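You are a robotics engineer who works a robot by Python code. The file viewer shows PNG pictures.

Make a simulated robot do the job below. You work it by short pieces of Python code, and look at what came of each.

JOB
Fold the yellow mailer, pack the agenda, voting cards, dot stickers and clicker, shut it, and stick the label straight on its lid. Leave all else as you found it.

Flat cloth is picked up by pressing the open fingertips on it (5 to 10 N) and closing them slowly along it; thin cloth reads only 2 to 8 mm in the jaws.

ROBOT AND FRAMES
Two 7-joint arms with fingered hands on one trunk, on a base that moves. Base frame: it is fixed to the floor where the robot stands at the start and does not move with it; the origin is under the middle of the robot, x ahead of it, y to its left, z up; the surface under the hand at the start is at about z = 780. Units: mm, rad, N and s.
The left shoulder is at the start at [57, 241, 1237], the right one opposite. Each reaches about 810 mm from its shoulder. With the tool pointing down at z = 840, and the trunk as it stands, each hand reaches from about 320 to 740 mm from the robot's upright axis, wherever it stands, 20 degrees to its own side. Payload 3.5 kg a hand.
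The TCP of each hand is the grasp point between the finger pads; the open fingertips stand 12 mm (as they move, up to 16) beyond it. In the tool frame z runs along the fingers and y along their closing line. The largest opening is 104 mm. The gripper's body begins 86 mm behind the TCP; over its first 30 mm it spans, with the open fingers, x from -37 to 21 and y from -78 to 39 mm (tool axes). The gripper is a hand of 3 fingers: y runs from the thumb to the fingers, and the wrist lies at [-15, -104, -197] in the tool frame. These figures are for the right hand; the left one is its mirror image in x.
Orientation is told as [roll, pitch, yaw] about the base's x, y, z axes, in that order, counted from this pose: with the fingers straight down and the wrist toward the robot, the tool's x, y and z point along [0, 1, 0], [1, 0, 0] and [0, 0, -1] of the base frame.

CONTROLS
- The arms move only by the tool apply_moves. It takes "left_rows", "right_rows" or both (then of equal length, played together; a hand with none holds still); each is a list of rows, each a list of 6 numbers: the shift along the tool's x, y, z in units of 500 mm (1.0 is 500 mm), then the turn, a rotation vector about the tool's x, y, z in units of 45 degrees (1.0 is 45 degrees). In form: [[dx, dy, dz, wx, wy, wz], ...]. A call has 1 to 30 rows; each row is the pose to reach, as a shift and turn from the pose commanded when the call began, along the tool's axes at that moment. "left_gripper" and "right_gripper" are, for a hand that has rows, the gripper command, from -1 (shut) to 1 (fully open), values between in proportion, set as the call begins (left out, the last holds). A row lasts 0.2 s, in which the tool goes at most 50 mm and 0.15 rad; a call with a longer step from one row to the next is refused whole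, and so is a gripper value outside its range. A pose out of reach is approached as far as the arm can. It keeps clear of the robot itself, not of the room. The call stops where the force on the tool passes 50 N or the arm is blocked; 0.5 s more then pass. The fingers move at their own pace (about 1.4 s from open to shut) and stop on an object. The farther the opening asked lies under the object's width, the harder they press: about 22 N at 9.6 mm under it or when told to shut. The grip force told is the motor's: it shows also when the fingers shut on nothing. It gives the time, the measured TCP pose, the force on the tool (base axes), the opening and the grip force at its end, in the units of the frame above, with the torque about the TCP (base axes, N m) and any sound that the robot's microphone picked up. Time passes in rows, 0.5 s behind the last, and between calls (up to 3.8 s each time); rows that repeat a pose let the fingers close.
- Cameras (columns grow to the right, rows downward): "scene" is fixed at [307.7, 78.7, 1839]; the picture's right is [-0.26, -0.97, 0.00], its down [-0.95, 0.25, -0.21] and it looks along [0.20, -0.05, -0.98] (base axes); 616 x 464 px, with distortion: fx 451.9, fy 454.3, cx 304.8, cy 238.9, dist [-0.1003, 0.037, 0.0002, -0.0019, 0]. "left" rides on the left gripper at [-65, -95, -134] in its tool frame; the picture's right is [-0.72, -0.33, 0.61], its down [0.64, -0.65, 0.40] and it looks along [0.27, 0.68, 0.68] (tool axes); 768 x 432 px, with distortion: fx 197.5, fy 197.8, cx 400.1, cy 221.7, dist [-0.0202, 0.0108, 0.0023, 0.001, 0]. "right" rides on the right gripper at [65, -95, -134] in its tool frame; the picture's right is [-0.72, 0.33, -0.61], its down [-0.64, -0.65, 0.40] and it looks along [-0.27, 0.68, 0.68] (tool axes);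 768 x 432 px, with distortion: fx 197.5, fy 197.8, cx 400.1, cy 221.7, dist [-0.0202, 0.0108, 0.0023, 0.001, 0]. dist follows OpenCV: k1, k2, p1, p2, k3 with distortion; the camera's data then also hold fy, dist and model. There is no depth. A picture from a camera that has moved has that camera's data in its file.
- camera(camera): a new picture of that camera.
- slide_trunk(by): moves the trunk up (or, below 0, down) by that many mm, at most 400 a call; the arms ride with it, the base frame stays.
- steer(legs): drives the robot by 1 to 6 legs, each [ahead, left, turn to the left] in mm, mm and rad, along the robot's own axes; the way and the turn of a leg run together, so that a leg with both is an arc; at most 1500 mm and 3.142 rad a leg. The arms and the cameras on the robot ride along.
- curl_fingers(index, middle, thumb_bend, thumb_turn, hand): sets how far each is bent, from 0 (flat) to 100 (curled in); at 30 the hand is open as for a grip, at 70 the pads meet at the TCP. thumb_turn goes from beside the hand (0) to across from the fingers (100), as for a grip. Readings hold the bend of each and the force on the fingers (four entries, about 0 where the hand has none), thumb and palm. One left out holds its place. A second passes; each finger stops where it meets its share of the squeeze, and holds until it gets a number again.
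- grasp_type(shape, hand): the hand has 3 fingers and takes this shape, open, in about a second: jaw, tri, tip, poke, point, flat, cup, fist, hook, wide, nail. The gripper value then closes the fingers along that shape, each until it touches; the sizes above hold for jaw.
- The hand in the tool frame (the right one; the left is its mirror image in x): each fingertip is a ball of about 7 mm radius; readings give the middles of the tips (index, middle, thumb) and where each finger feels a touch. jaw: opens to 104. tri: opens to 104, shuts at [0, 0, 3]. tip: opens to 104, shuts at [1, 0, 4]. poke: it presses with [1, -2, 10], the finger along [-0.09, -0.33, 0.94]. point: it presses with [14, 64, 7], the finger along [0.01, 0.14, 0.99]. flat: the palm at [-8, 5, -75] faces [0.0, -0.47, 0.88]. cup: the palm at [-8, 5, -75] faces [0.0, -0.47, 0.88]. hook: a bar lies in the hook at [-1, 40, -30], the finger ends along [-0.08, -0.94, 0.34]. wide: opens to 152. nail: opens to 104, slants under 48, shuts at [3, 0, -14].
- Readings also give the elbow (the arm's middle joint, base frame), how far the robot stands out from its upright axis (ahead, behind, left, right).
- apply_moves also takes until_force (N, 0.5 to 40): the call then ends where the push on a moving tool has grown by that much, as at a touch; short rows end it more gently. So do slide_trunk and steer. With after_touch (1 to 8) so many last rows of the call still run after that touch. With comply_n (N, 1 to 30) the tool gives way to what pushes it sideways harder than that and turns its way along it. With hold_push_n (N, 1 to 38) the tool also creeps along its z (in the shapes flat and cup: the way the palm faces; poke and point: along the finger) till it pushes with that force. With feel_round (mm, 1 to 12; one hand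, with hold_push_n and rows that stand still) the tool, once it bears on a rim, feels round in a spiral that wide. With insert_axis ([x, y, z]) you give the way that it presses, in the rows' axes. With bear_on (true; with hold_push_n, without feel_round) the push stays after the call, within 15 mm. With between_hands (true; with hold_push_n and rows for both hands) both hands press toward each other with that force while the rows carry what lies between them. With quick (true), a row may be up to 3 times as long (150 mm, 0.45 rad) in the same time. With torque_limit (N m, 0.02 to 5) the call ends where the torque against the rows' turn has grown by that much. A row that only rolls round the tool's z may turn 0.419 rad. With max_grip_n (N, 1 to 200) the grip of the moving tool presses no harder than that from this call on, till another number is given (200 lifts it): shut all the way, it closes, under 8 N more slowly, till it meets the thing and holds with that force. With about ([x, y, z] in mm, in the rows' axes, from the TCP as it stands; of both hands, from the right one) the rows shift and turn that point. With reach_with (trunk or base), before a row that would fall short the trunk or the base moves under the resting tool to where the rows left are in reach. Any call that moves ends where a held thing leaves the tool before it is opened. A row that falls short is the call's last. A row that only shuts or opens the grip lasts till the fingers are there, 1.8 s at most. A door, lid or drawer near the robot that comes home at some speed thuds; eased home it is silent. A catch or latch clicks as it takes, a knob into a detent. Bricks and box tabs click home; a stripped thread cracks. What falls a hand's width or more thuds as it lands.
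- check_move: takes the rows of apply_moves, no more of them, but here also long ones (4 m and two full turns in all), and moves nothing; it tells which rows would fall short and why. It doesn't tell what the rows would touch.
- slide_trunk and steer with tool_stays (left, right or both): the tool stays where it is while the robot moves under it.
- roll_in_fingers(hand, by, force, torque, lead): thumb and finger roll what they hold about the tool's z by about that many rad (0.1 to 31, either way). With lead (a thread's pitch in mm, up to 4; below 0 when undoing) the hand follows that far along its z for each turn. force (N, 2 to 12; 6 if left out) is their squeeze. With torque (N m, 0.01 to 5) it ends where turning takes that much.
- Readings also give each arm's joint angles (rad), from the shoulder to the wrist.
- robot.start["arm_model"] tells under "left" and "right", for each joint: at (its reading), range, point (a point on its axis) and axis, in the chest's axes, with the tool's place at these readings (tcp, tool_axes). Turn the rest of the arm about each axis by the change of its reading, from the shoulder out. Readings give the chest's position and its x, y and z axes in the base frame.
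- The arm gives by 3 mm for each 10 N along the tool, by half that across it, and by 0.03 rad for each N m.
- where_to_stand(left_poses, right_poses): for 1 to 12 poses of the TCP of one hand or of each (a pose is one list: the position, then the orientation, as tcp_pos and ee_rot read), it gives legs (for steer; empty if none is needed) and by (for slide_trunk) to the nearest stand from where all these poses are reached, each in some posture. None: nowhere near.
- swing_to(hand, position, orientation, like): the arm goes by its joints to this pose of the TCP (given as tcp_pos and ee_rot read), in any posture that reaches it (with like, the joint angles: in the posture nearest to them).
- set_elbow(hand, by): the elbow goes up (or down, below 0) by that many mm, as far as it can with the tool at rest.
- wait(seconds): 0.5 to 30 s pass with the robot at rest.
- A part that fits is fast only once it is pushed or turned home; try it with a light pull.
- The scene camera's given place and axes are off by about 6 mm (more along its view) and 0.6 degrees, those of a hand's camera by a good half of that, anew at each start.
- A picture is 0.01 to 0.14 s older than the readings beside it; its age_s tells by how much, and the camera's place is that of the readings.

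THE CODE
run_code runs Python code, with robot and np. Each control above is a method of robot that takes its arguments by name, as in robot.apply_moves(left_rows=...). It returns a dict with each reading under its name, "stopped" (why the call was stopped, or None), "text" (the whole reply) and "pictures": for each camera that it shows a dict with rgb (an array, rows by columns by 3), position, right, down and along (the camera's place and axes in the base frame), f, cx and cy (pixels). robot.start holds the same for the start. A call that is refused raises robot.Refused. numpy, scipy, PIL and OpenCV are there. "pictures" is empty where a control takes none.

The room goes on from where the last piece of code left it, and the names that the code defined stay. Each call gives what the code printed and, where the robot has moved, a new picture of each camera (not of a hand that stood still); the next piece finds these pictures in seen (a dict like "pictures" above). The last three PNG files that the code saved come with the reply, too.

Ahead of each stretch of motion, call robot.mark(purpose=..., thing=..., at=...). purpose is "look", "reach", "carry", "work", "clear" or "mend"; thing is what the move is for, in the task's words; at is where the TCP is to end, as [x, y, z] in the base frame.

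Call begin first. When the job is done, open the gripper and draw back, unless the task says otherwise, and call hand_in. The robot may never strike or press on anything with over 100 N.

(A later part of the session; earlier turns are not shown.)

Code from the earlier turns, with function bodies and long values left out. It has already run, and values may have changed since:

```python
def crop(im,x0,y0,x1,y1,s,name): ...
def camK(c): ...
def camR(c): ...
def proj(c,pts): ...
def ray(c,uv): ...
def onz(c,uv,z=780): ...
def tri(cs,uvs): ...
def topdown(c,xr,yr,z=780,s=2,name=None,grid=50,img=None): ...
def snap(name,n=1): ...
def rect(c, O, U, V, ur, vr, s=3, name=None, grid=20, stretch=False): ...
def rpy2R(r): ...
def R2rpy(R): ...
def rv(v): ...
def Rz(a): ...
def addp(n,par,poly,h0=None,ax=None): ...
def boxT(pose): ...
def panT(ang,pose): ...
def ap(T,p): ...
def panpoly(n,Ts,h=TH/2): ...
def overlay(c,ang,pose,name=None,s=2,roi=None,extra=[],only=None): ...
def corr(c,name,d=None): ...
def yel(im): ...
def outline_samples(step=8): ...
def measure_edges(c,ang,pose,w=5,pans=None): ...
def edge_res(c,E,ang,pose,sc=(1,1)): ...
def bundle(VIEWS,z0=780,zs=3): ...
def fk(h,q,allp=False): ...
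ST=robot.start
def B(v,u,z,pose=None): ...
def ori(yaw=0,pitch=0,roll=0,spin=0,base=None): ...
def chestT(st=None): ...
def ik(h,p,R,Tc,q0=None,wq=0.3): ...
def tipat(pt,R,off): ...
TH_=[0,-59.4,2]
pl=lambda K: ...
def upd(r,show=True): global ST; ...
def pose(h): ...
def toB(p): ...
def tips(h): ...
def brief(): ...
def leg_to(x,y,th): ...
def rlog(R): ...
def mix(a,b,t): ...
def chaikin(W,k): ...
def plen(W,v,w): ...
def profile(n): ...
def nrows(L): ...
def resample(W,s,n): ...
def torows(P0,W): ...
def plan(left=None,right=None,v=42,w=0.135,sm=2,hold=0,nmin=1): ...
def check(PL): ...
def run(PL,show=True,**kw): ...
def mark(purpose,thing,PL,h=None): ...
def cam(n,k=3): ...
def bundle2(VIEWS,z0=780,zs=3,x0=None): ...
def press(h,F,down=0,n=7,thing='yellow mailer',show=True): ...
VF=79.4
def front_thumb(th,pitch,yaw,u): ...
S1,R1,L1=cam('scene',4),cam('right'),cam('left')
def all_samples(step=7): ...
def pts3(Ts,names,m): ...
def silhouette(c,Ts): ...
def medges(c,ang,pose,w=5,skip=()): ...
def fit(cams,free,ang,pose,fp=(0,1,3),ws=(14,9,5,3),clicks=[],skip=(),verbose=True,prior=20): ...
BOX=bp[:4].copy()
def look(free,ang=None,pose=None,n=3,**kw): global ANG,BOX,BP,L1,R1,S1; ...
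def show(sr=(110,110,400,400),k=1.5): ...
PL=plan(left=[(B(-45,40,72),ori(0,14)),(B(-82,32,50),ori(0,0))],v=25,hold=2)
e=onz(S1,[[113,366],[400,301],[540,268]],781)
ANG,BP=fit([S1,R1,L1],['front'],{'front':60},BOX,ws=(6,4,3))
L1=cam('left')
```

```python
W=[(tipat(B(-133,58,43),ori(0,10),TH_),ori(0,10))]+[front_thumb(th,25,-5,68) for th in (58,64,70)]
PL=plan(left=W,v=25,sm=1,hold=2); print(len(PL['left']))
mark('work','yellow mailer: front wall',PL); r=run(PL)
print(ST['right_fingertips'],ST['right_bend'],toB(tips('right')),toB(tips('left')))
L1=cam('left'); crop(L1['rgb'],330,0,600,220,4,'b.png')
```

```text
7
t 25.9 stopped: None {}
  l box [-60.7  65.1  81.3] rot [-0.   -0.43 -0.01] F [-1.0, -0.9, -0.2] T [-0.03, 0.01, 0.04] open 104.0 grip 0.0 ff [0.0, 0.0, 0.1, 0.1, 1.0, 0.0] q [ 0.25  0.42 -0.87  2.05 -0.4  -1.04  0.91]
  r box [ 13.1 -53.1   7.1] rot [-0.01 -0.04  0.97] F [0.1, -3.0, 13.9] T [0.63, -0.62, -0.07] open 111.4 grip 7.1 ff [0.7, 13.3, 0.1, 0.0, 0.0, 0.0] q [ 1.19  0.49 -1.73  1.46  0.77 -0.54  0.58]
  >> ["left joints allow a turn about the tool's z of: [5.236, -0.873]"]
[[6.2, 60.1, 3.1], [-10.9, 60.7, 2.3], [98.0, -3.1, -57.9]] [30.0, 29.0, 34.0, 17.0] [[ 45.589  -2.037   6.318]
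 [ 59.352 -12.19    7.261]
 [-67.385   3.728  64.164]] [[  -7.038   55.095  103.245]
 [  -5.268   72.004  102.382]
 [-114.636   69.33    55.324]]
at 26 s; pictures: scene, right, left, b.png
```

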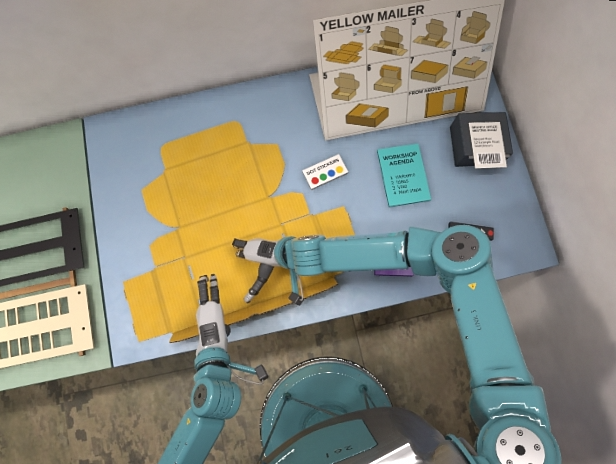

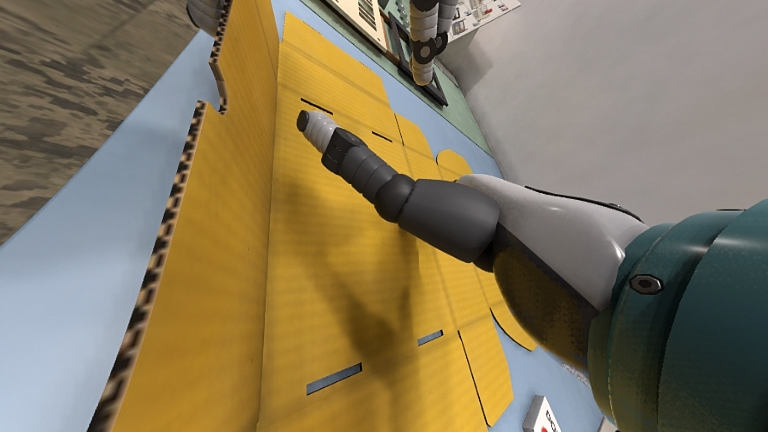

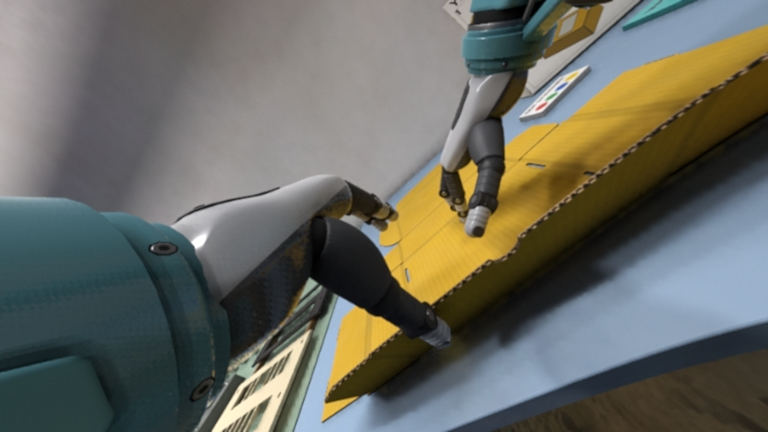

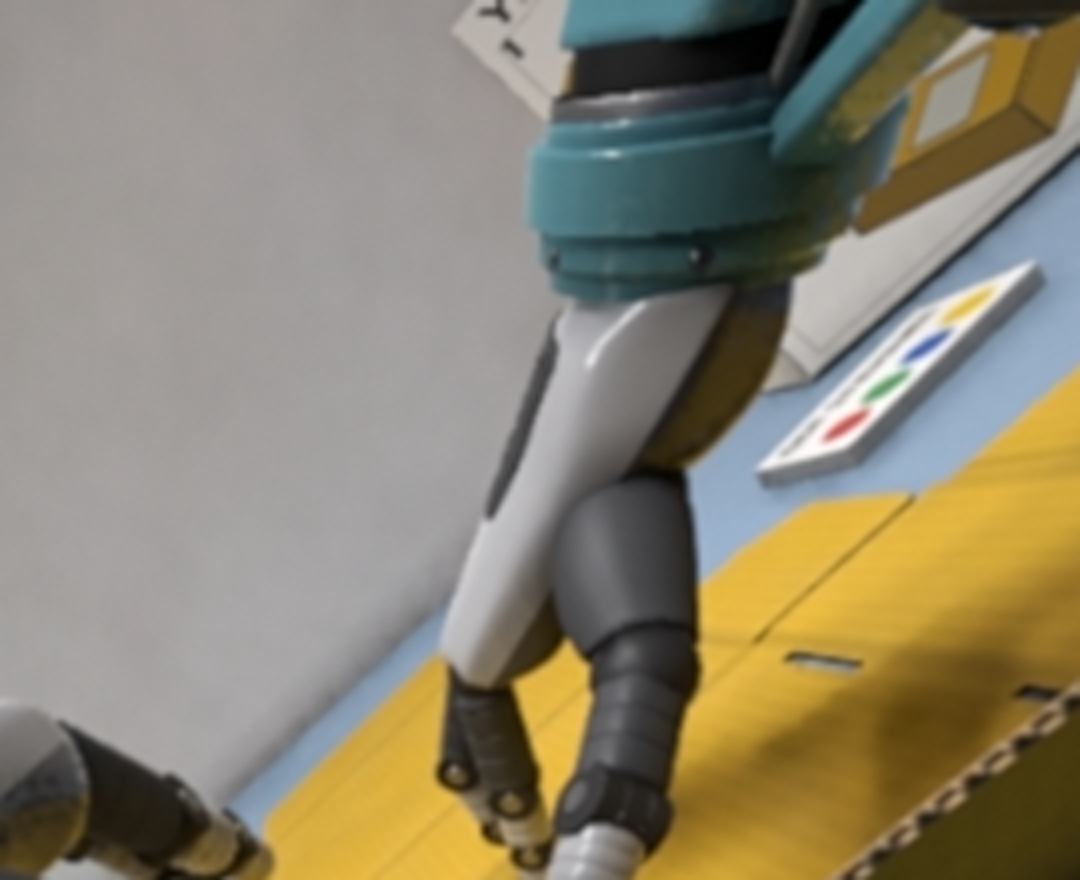

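```python
robot.mark(purpose='mend',thing='yellow mailer',at=[float(x) for x in ST['right_tcp_pos']])
r=upd(robot.curl_fingers(hand='right',thumb_turn=15,thumb_bend=100)); print(ST['right_fingertips'],ST['right_bend'],toB(tips('right')))
r=press('right',15,down=0,n=3); print(ST['right_fingertips'],ST['right_bend'],toB(tips('right')))
L1=cam('left'); crop(L1['rgb'],330,40,600,260,4,'b.png')
```

```text
t 27.3 stopped: None {}
  l box [-60.9  65.1  81.3] rot [-0.   -0.43 -0.01] F [-1.7, 0.3, 0.6] T [-0.01, 0.07, 0.01] open 103.6 grip 0.1 ff [0.0, 0.1, 0.0, 0.0, 1.1, 0.0] q [ 0.25  0.42 -0.87  2.05 -0.4  -1.04  0.91]
  r box [ 13.1 -53.1   7.1] rot [-0.01 -0.04  0.97] F [-0.4, -4.1, 13.5] T [0.66, -0.62, -0.1] open 56.6 grip 6.8 ff [0.6, 13.4, 0.1, 0.1, 0.0, 0.1] q [ 1.19  0.49 -1.73  1.46  0.77 -0.54  0.58]
[[6.2, 60.1, 3.1], [-10.9, 60.7, 2.3], [55.4, 38.5, -45.9]] [30.0, 29.0, 94.0, 23.0] [[ 45.589  -2.037   6.318]
 [ 59.352 -12.19    7.261]
 [ -7.841  10.247  54.094]]
t 28.3 stopped: None {}
  l box [-60.7  65.3  81.3] rot [-0.   -0.43 -0.01] F [-1.0, -0.7, 1.2] T [0.02, 0.05, -0.02] open 100.4 grip 0.1 ff [0.0, 0.0, 0.0, 0.1, 1.1, 0.0] q [ 0.25  0.42 -0.87  2.05 -0.39 -1.04  0.9 ]
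  r box [ 13.1 -52.2   9. ] rot [-0.   -0.04  0.97] F [-1.3, -1.8, 14.7] T [0.69, -0.56, -0.08] open 47.9 grip 7.3 ff [0.7, 13.9, 0.0, 0.1, 0.0, 0.0] q [ 1.19  0.49 -1.73  1.46  0.77 -0.53  0.58]
  >> ["right joints allow a turn about the tool's z of: [1.745, -0.175]"]
[[6.2, 60.1, 3.1], [-10.9, 60.7, 2.3], [38.1, 41.6, -48.6]] [30.0, 29.0, 100.0, 21.0] [[ 45.393  -1.031   8.231]
 [ 59.189 -11.144   9.139]
 [  7.442   2.706  59.01 ]]
at 28 s; pictures: scene, right, left, b.png
```

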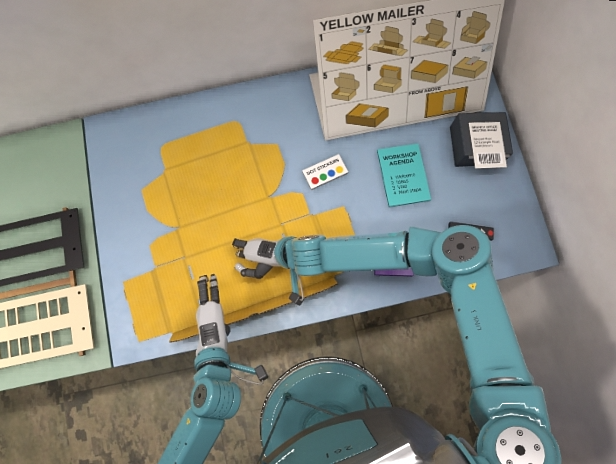

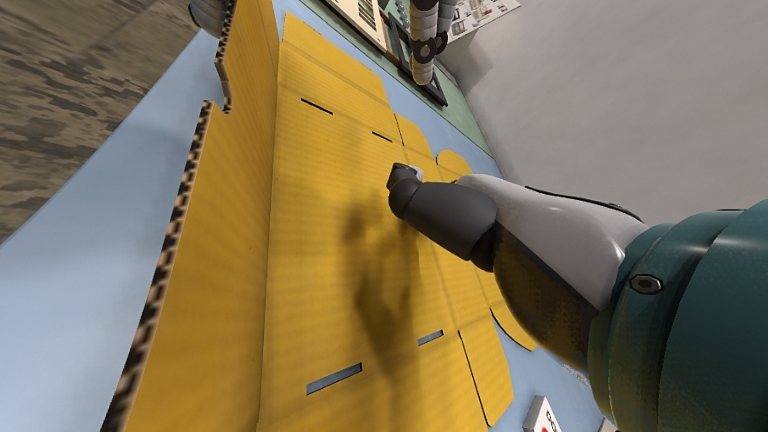

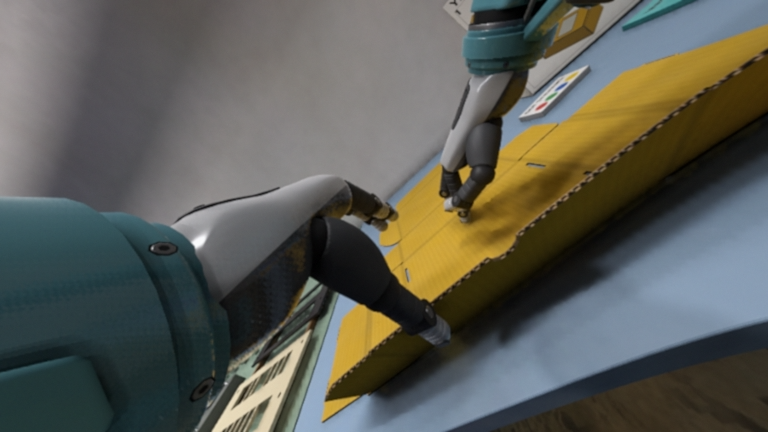

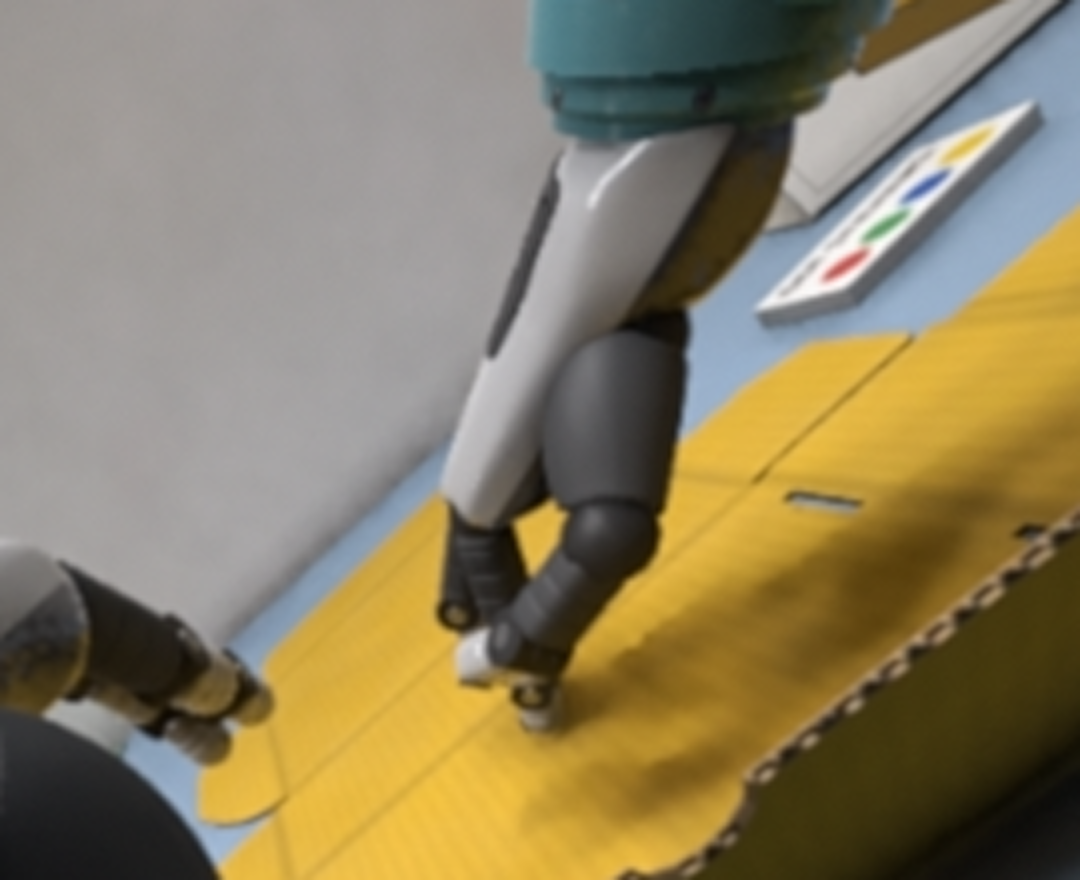

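```python
R1=cam('right');S1=cam('scene')
p,R=pose('right')
for nm,cs,px in (('mcp',[R1,L1],[(403,197),(482.5,175)]),('ip',[R1,L1],[(403,174),(461,201)])):
    q,e=tri(cs,px); b=toB(q); print(nm,e,'tool',(q-p)@R,'box',b,'dist',np.hypot(b[0]+VF,b[2]))
crop(R1['rgb'],350,130,520,290,5,'a.png'); crop(S1['rgb'],220,225,320,315,8,'b.png')
```

```text
mcp [0.5340903581186602, 0.5340903581188436] tool [ 41.805 -10.734 -67.078] box [-28.282 -36.648  75.415] dist 91.10704882803117
ip [1.0936669800117225, 1.0936669800116119] tool [ 46.066  22.427 -53.091] box [-10.778  -7.567  62.71 ] dist 92.95980258126504
at 28 s; pictures: a.png, b.png
```

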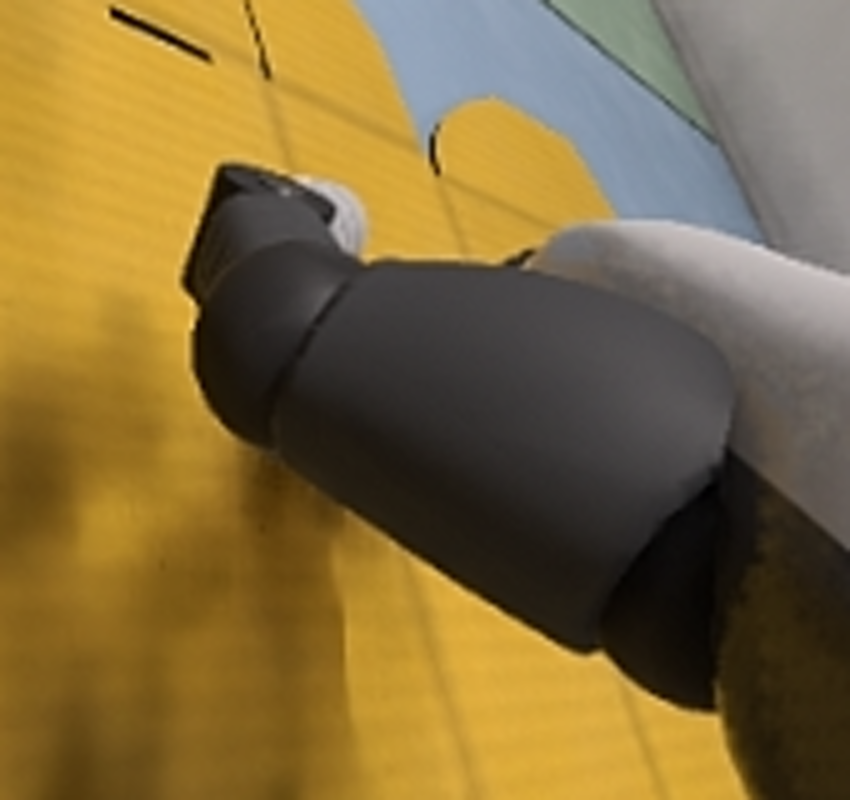

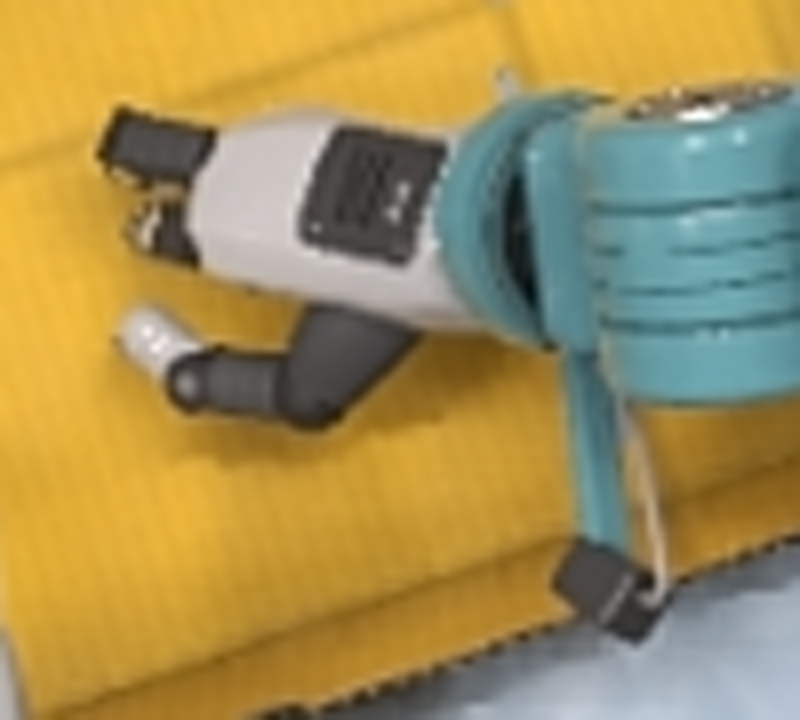

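```python
PL=plan(left=[front_thumb(th,np.interp(th,[70,150],[25,18]),-5,68) for th in np.arange(75,151,5)],v=13,sm=1,hold=1); print(len(PL['left']),check(PL)['text'][:80])
mark('work','yellow mailer: front wall',PL); r=run(PL)
look(['front'],{'front':146},ws=(8,5,3)); overlay(R1,ANG,BP,'a.png',1.5); print(toB(tips('left')))
PL=plan(left=[front_thumb(th,np.interp(th,[70,150],[25,18]),-5,68) for th in (135,120,105,90,72)],v=25,sm=1,hold=2)
mark('clear','yellow mailer: front wall',PL); r=run(PL)
look(['front'],{'front':85}); overlay(R1,ANG,BP,'b.png',1.5); overlay(S1,ANG,BP,'c.png',3.5,(110,110,400,400))
```

```text
10 every row is in reach
left fingertips at the last pose, as now bent (base frame)
t 30.4 stopped: None {}
  l box [21.2 61.9 61.6] rot [ 0.   -0.31 -0.02] F [-2.1, -0.4, 5.0] T [0.04, 0.35, 0.02] open 102.0 grip 0.1 ff [0.0, 0.0, 0.0, 0.0, 4.9, 0.0] q [ 0.51  0.3  -0.86  1.7  -0.13 -1.01  0.8 ]
  r box [ 12.8 -52.3   9.3] rot [-0.01 -0.04  0.97] F [-1.9, -2.0, 15.5] T [0.68, -0.62, -0.06] open 47.6 grip 7.3 ff [0.4, 14.4, 0.1, 0.1, 0.1, 0.0] q [ 1.19  0.49 -1.73  1.46  0.77 -0.53  0.58]
  >> ["left joints allow a turn about the tool's z of: [3.665, -0.873]"]
n [243, 178, 62] med 0.33 pose [483.272 195.695 780.784   0.07    0.      0.   ] {'front': (136.4, 0.5)}
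[[ 76.404  50.62   76.633]
 [ 78.238  67.525  75.808]
 [-44.84   67.691  44.111]]
t 31.9 stopped: None {}
  l box [-56.9  63.9  79.4] rot [ 0.   -0.43 -0.02] F [-0.7, -0.2, 0.6] T [-0.02, 0.03, 0.01] open 102.0 grip 0.0 ff [0.0, 0.0, 0.1, 0.0, 0.5, 0.0] q [ 0.25  0.4  -0.86  2.03 -0.39 -1.02  0.89]
  r box [ 12.2 -52.6   9.3] rot [-0.01 -0.04  0.97] F [-1.8, -2.5, 15.0] T [0.71, -0.63, -0.03] open 47.7 grip 7.9 ff [0.3, 14.8, 0.0, 0.1, 0.0, 0.1] q [ 1.19  0.49 -1.73  1.46  0.77 -0.53  0.58]
  >> ["left joints allow a turn about the tool's z of: [5.236, -0.873]"]
n [216, 101, 113] med 0.24 pose [481.919 195.695 780.784   0.07    0.      0.   ] {'front': (75.9, 0.2)}
at 32 s; pictures: scene, left, a.png, b.png, c.png
```

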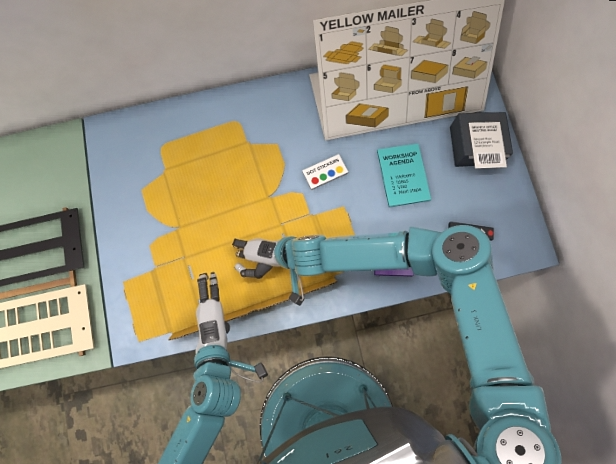

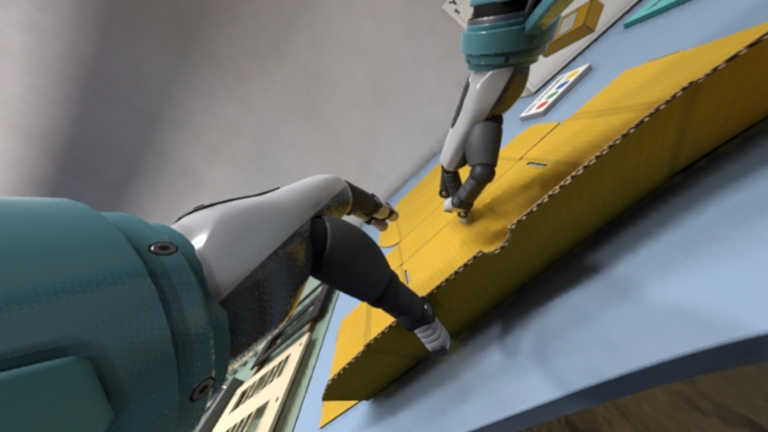

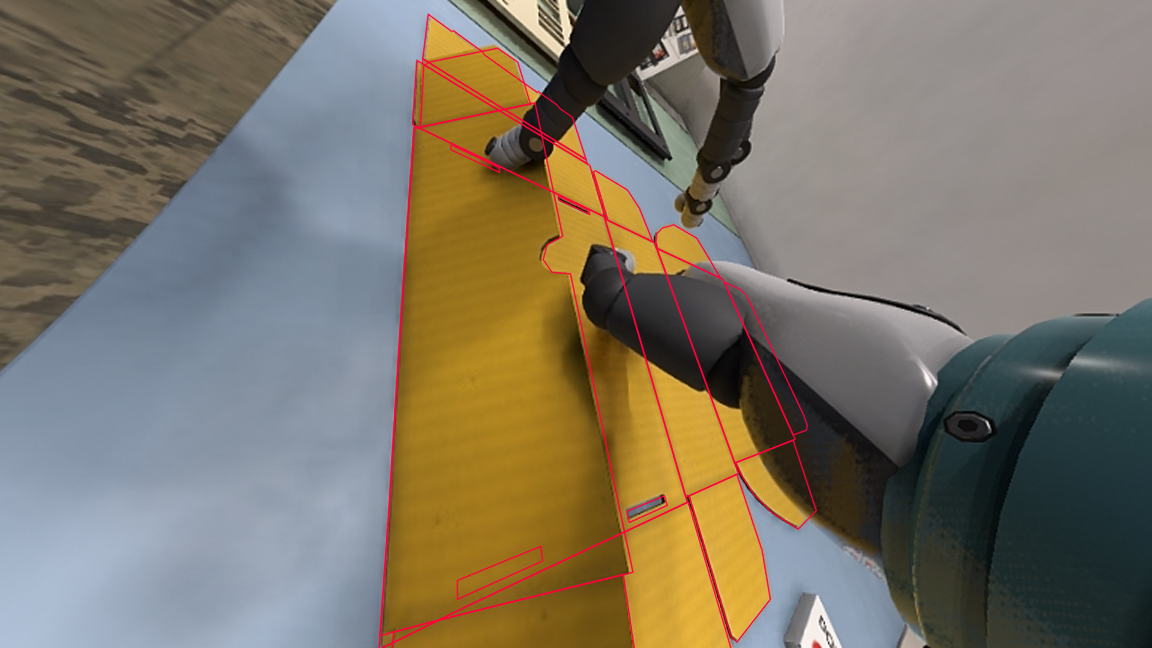

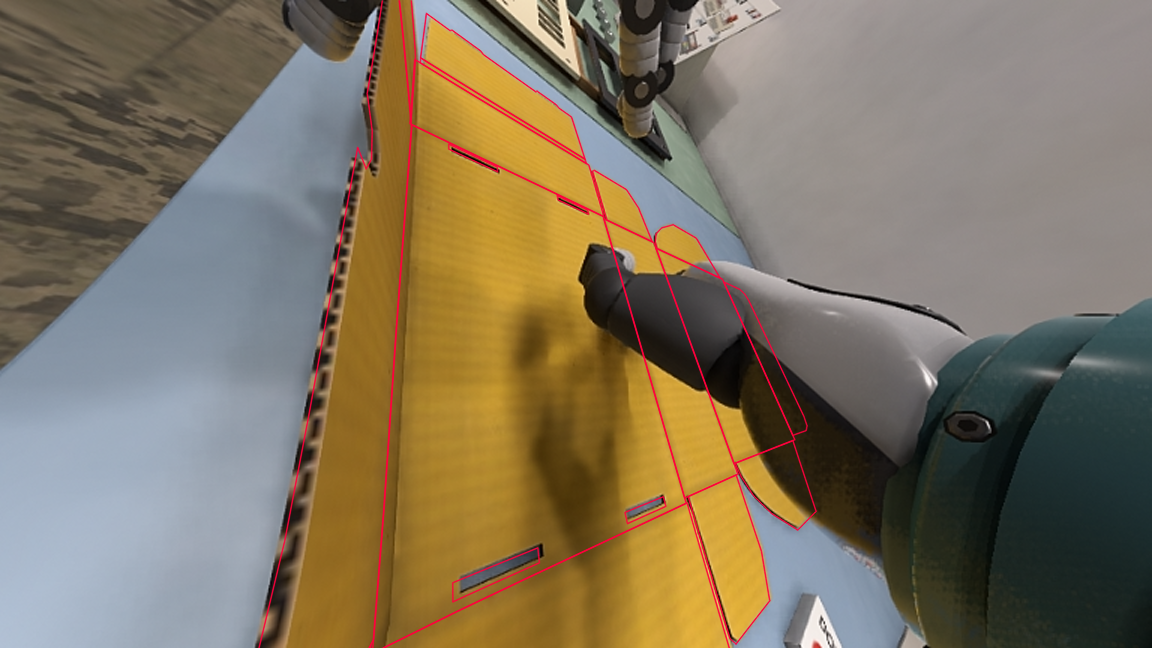

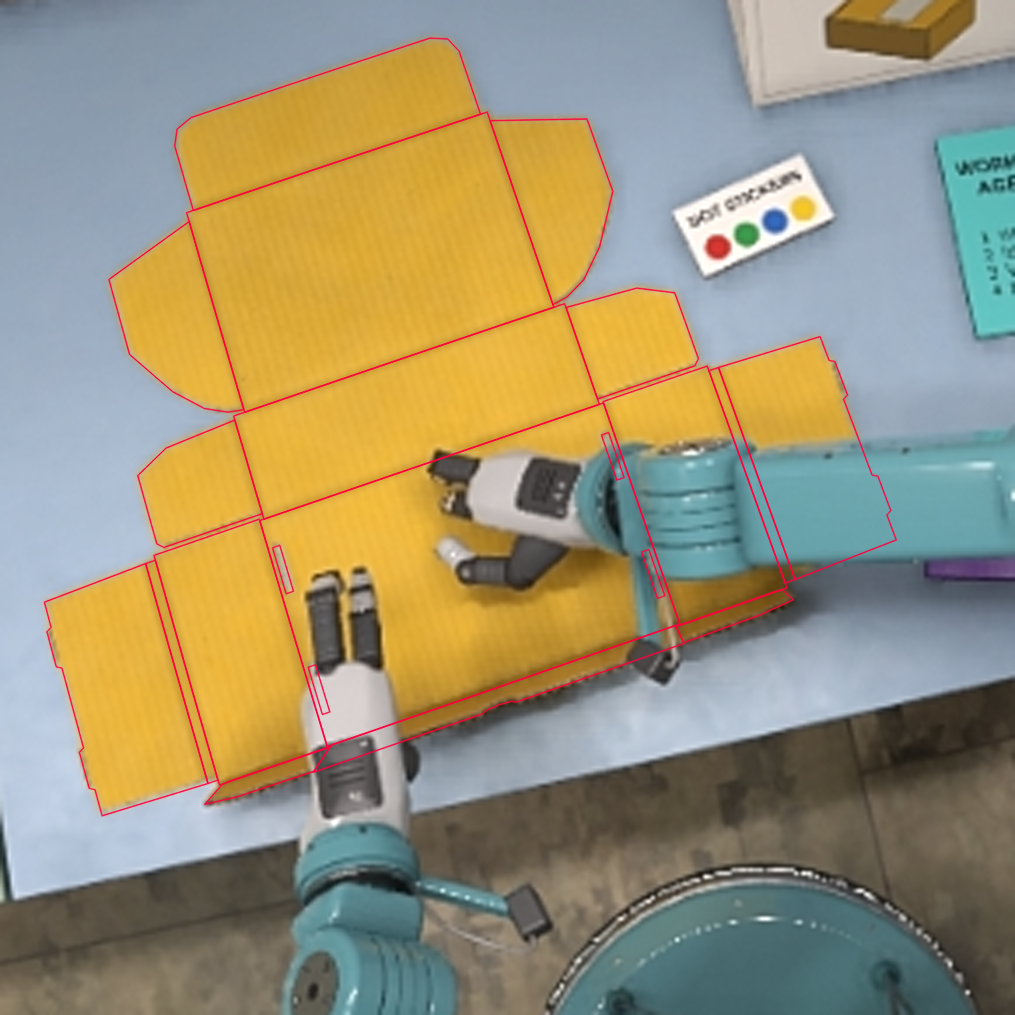

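```python
PL=plan(left=[front_thumb(th,np.interp(th,[70,178],[25,22]),-5,68) for th in np.arange(78,179,5)],v=16,sm=1,hold=1); print(len(PL['left']),check(PL)['text'][:80])
mark('work','yellow mailer: front wall',PL); r=run(PL)
look(['front'],{'front':162},ws=(8,5,3)); show(); print(toB(tips('left')),ST['left_fingertips'])
```

```text
10 every row is in reach
left fingertips at the last pose, as now bent (base frame)
t 34.4 stopped: None {}
  l box [28.1 60.6 53.4] rot [ 0.   -0.33 -0.03] F [-10.0, -0.5, 37.0] T [0.21, 2.67, 0.02] open 98.7 grip 0.1 ff [0.1, 0.0, 0.1, 0.0, 36.3, 0.1] q [ 0.52  0.29 -0.87  1.64 -0.15 -0.94  0.82]
  r box [ 12.1 -54.8   8.8] rot [-0.01 -0.04  0.97] F [0.3, -3.1, 15.2] T [0.71, -0.63, -0.09] open 47.9 grip 7.3 ff [0.3, 14.2, 0.0, 0.0, 0.0, 0.0] q [ 1.19  0.49 -1.73  1.45  0.76 -0.53  0.58]
  >> ["left joints allow a turn about the tool's z of: [1.047, -0.698]"]
n [234, 154, 79] med 0.34 pose [482.835 195.893 780.784   0.068   0.      0.   ] {'front': (162.0, 20.0)}
[[ 82.475  49.401  69.798]
 [ 84.438  66.29   68.947]
 [-41.614  70.092  33.472]] [[-5.6, 58.5, 2.9], [11.4, 58.5, 3.8], [2.8, -72.0, -3.8]]
at 34 s; pictures: scene, left, a.png, b.png, c.png
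```

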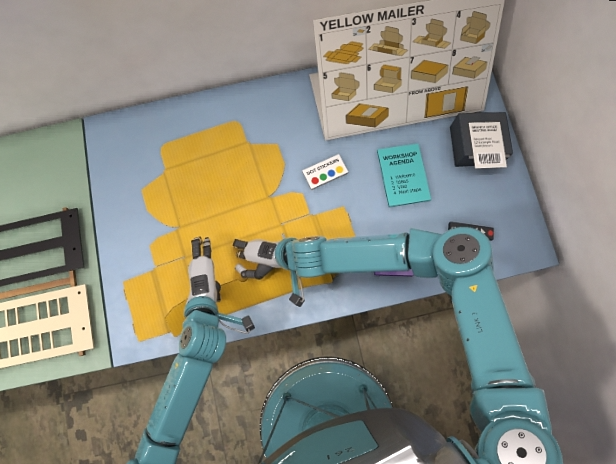

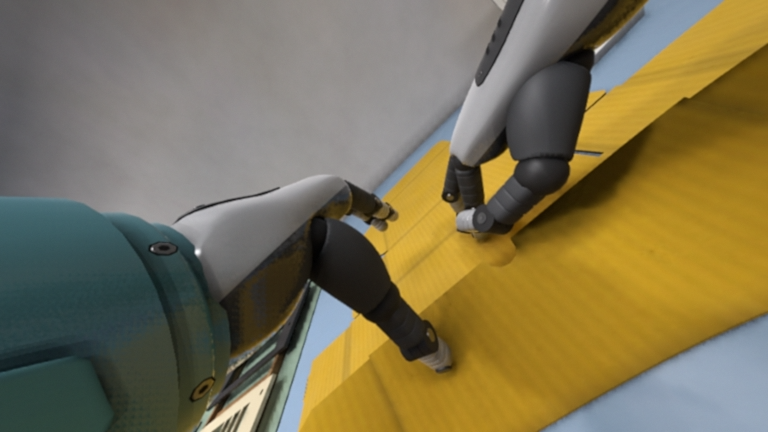

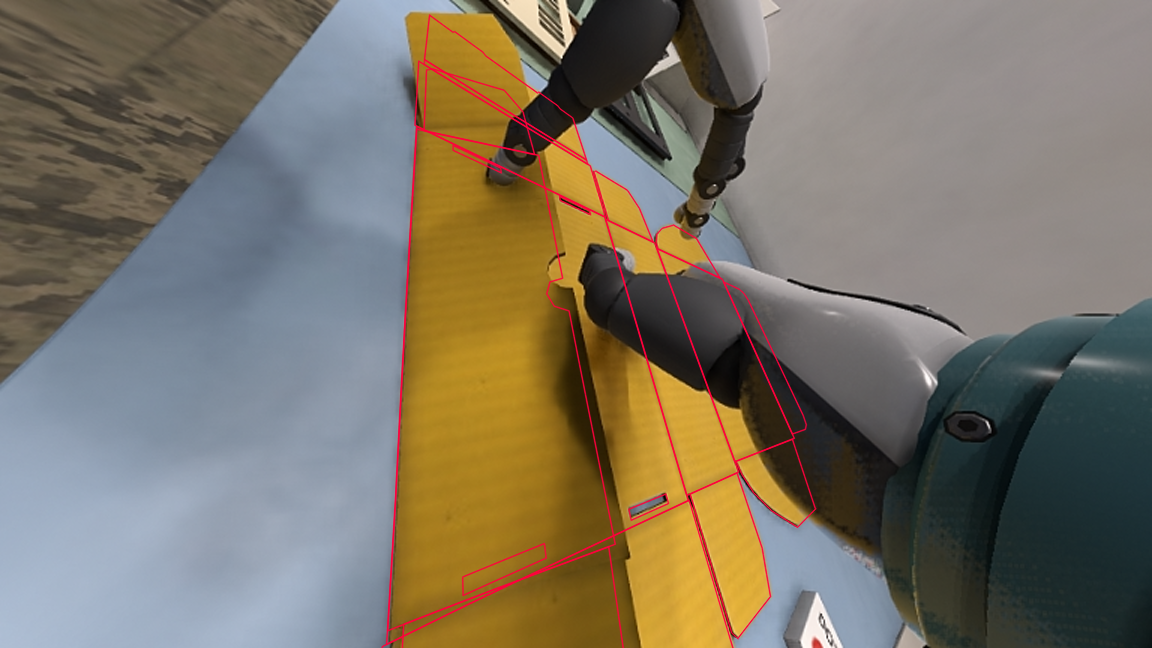

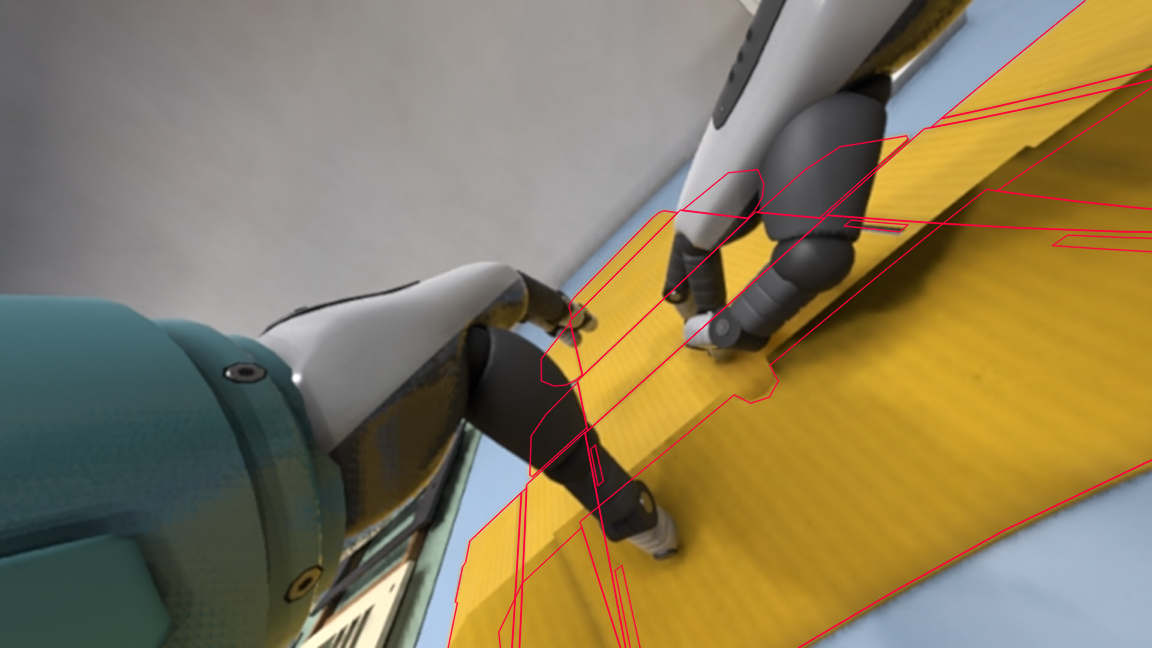

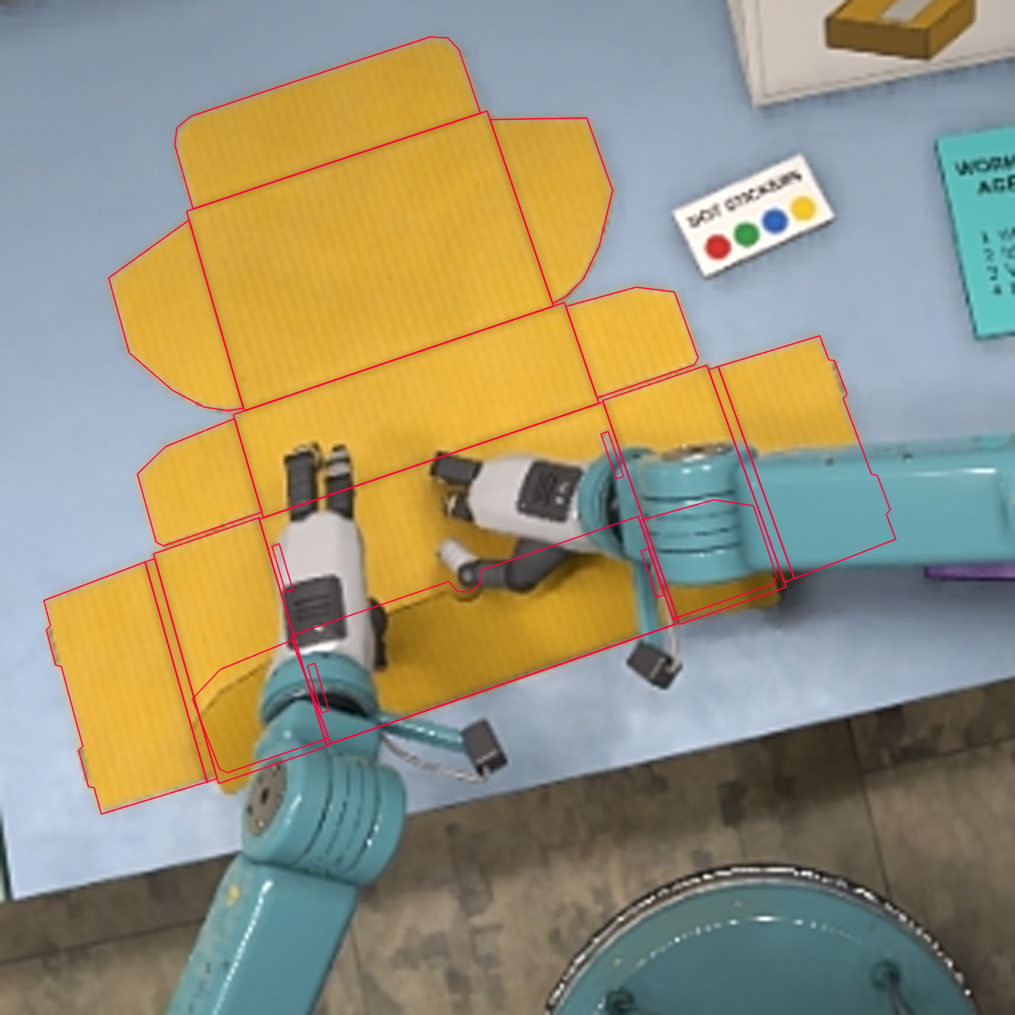

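```python
cl=[(L1,'front',(-157,-121),(685,98.7)),(L1,'front',(-157,121),(370.7,356)),(R1,'front',(-157,-121),(419.3,371.3))]
ANG,BP=fit([S1,R1,L1],['front','feL','feR'],{'front':150,'feL':-20,'feR':-20},BOX,ws=(8,5,3),clicks=cl); show()
```

```text
n [244, 172, 82] med 0.36 pose [482.773 195.781 780.784   0.069   0.      0.   ] {'front': (146.7, 0.6), 'feL': (-23.3, 0.4), 'feR': (-21.9, 1.5)}
at 34 s; pictures: a.png, b.png, c.png
```

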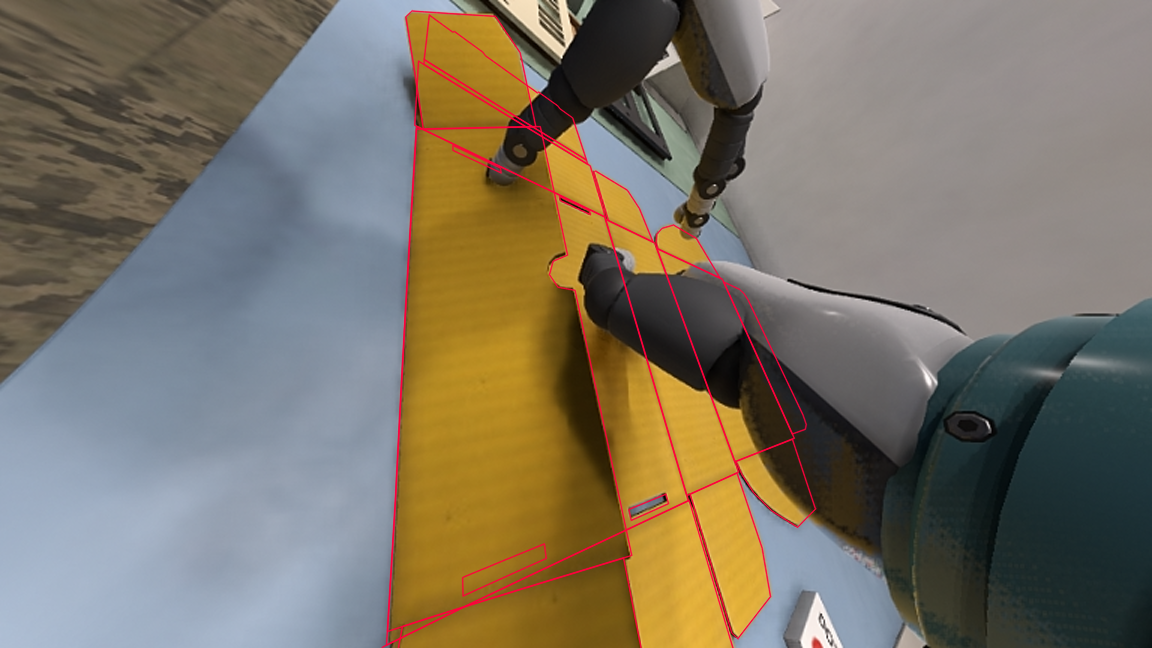

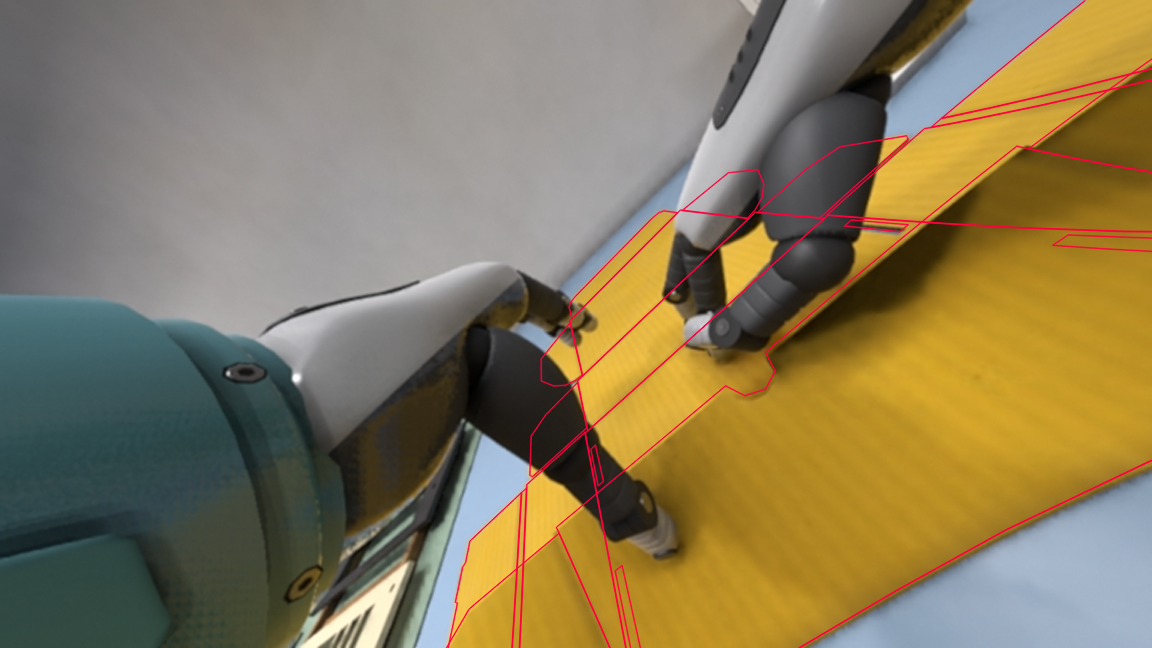

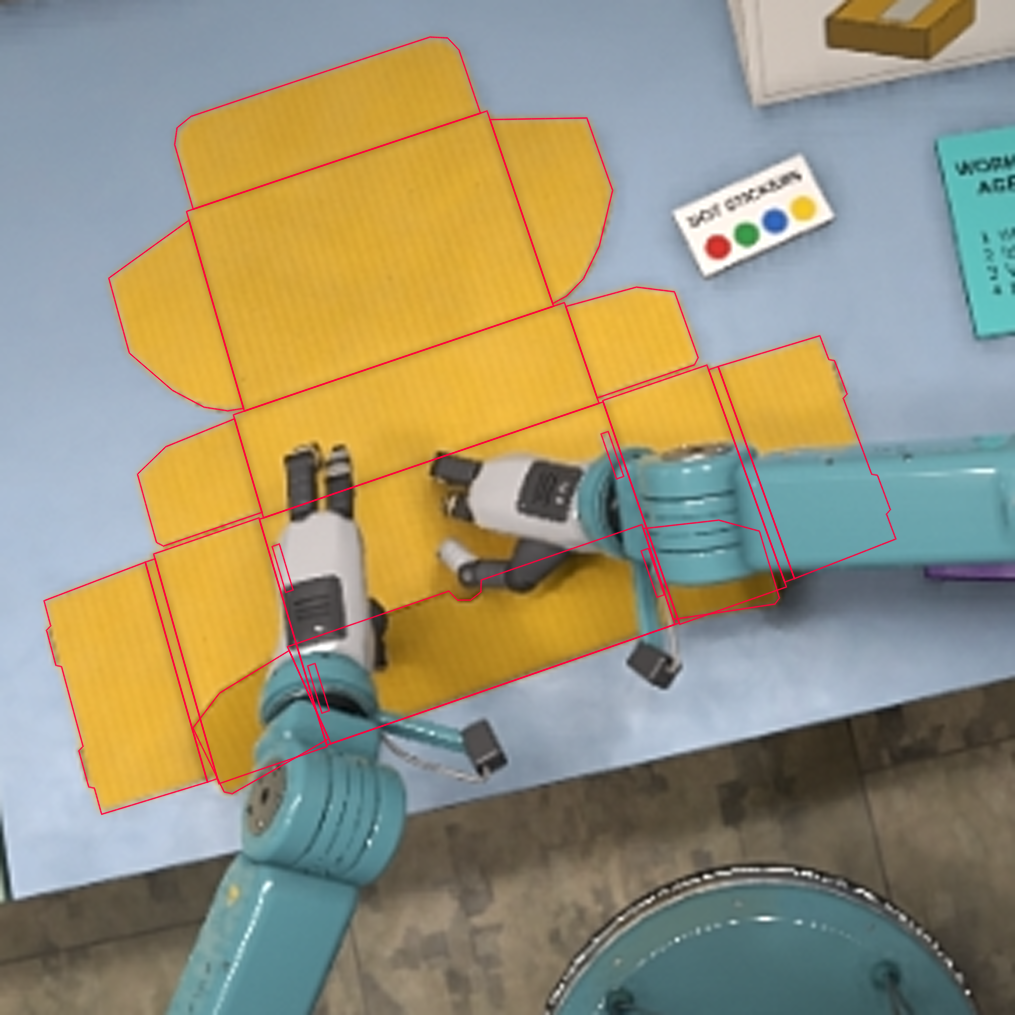

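```python
CMD={'left':PL['left'][-1],'right':None}
def cmdpose(h):
    p,R=pose(h); F=np.array(ST[h+'_contact_force']); T=np.array(ST[h+'_ft_torque'])
    if np.linalg.norm(F)<4 and np.linalg.norm(T)<0.25: return p,R
    if CMD.get(h) is not None: return CMD[h]
    return p-0.35*F, rv(-0.025*T)@R
def plan(left=None,right=None,v=42,w=0.135,sm=2,hold=0,nmin=1):
    paths={h:chaikin([cmdpose(h)]+[(np.array(p,float),R) for p,R in W],sm) for h,W in (('left',left),('right',right)) if W}
    S={h:plen(W,v,w) for h,W in paths.items()}; n=max(nmin,max(nrows(s[-1]) for s in S.values()))
    out={h:resample(W,S[h],n) for h,W in paths.items()}
    return {h:W+[W[-1]]*hold for h,W in out.items()}
def check(PL):
    n=len(next(iter(PL.values()))); idx=list(range(n)) if n<=30 else list(np.linspace(0,n-1,30).round().astype(int))
    r=robot.check_move(**{h+'_rows':torows(cmdpose(h),[W[i] for i in idx]) for h,W in PL.items()})
    return '%d rows; '%n+' | '.join(l for l in r['text'].split('\n') if 'fingertips at' not in l)
def run(PL,show=True,P0=None,**kw):
    n=len(next(iter(PL.values()))); parts=int(np.ceil(n/30)); cuts=np.linspace(0,n,parts+1).round().astype(int); P0=P0 or {h:cmdpose(h) for h in PL}
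    for a,b in zip(cuts[:-1],cuts[1:]):
        r=robot.apply_moves(**{h+'_rows':torows(P0[h],W[a:b]) for h,W in PL.items()},**kw); upd(r,False)
        P0={h:W[b-1] for h,W in PL.items()}
        for h in PL: CMD[h]=None if (r['stopped'] or 'hold_push_n' in kw or 'comply_n' in kw) else P0[h]
        if r['stopped']: break
    if show:
        brief(); ex=[l for l in r['text'].split('\n') if not any(l.startswith(k) for k in ('t:','left_','right_','trunk','robot x','stands','chest','left joints allow','right joints allow'))]
        if ex: print('  >>',ex)
    return r
def press(h,F,down=0,n=7,thing='yellow mailer',show=True):
    p,R=pose(h); W=[(p-[0,0,down*t],R) for t in (0.6,1)]+[(p-[0,0,down],R)]*(n-2)
    mark('work',thing,{h:W})
    ax=[float(x) for x in R.T@[0,0,-1]]
    kw={} if ax[2]>0.99 else dict(insert_axis=ax)
    return run({h:W},show=show,P0={h:(p,R)},hold_push_n=F,bear_on=True,**kw)
W=[front_thumb(th,22,-5,66) for th in (150,135,120,105)]+[(B(-50,50,70),ori(0,14)),(B(-86,34,50),ori(0,0))]
PL=plan(left=W,v=28,sm=1,hold=2); print(check(PL))
mark('reach','yellow mailer: front wall',PL); r=run(PL)
look(['front','feL','feR'],{'front':79,'feL':-8,'feR':-8}); show(); print(ST['left_fingertips'])
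```

```text
10 rows; every row is in reach
t 36.7 stopped: None {}
  l box [-87.8  34.5  49.4] rot [-0.   -0.01  0.07] F [0.5, 0.1, -0.2] T [0.0, -0.01, -0.01] open 98.0 grip 0.1 ff [0.0, 0.0, 0.1, 0.1, 0.0, 0.0] q [ 0.38  0.22 -0.86  1.93 -0.09 -1.47  0.78]
  r box [ 11.  -53.6   8. ] rot [-0.01 -0.04  0.97] F [-0.8, -3.9, 16.1] T [0.72, -0.61, -0.08] open 47.9 grip 7.8 ff [0.2, 15.1, 0.0, 0.0, 0.0, 0.0] q [ 1.19  0.49 -1.73  1.46  0.76 -0.54  0.58]
n [226, 88, 90] med 0.4 pose [483.116 195.411 780.784   0.069   0.      0.   ] {'front': (77.2, 0.3), 'feL': (-8.0, 0.4), 'feR': (-9.3, 0.3)}
[[-5.6, 58.5, 2.9], [11.4, 58.5, 3.8], [0.3, -60.0, 1.2]]
at 37 s; pictures: scene, left, a.png, b.png, c.png
```

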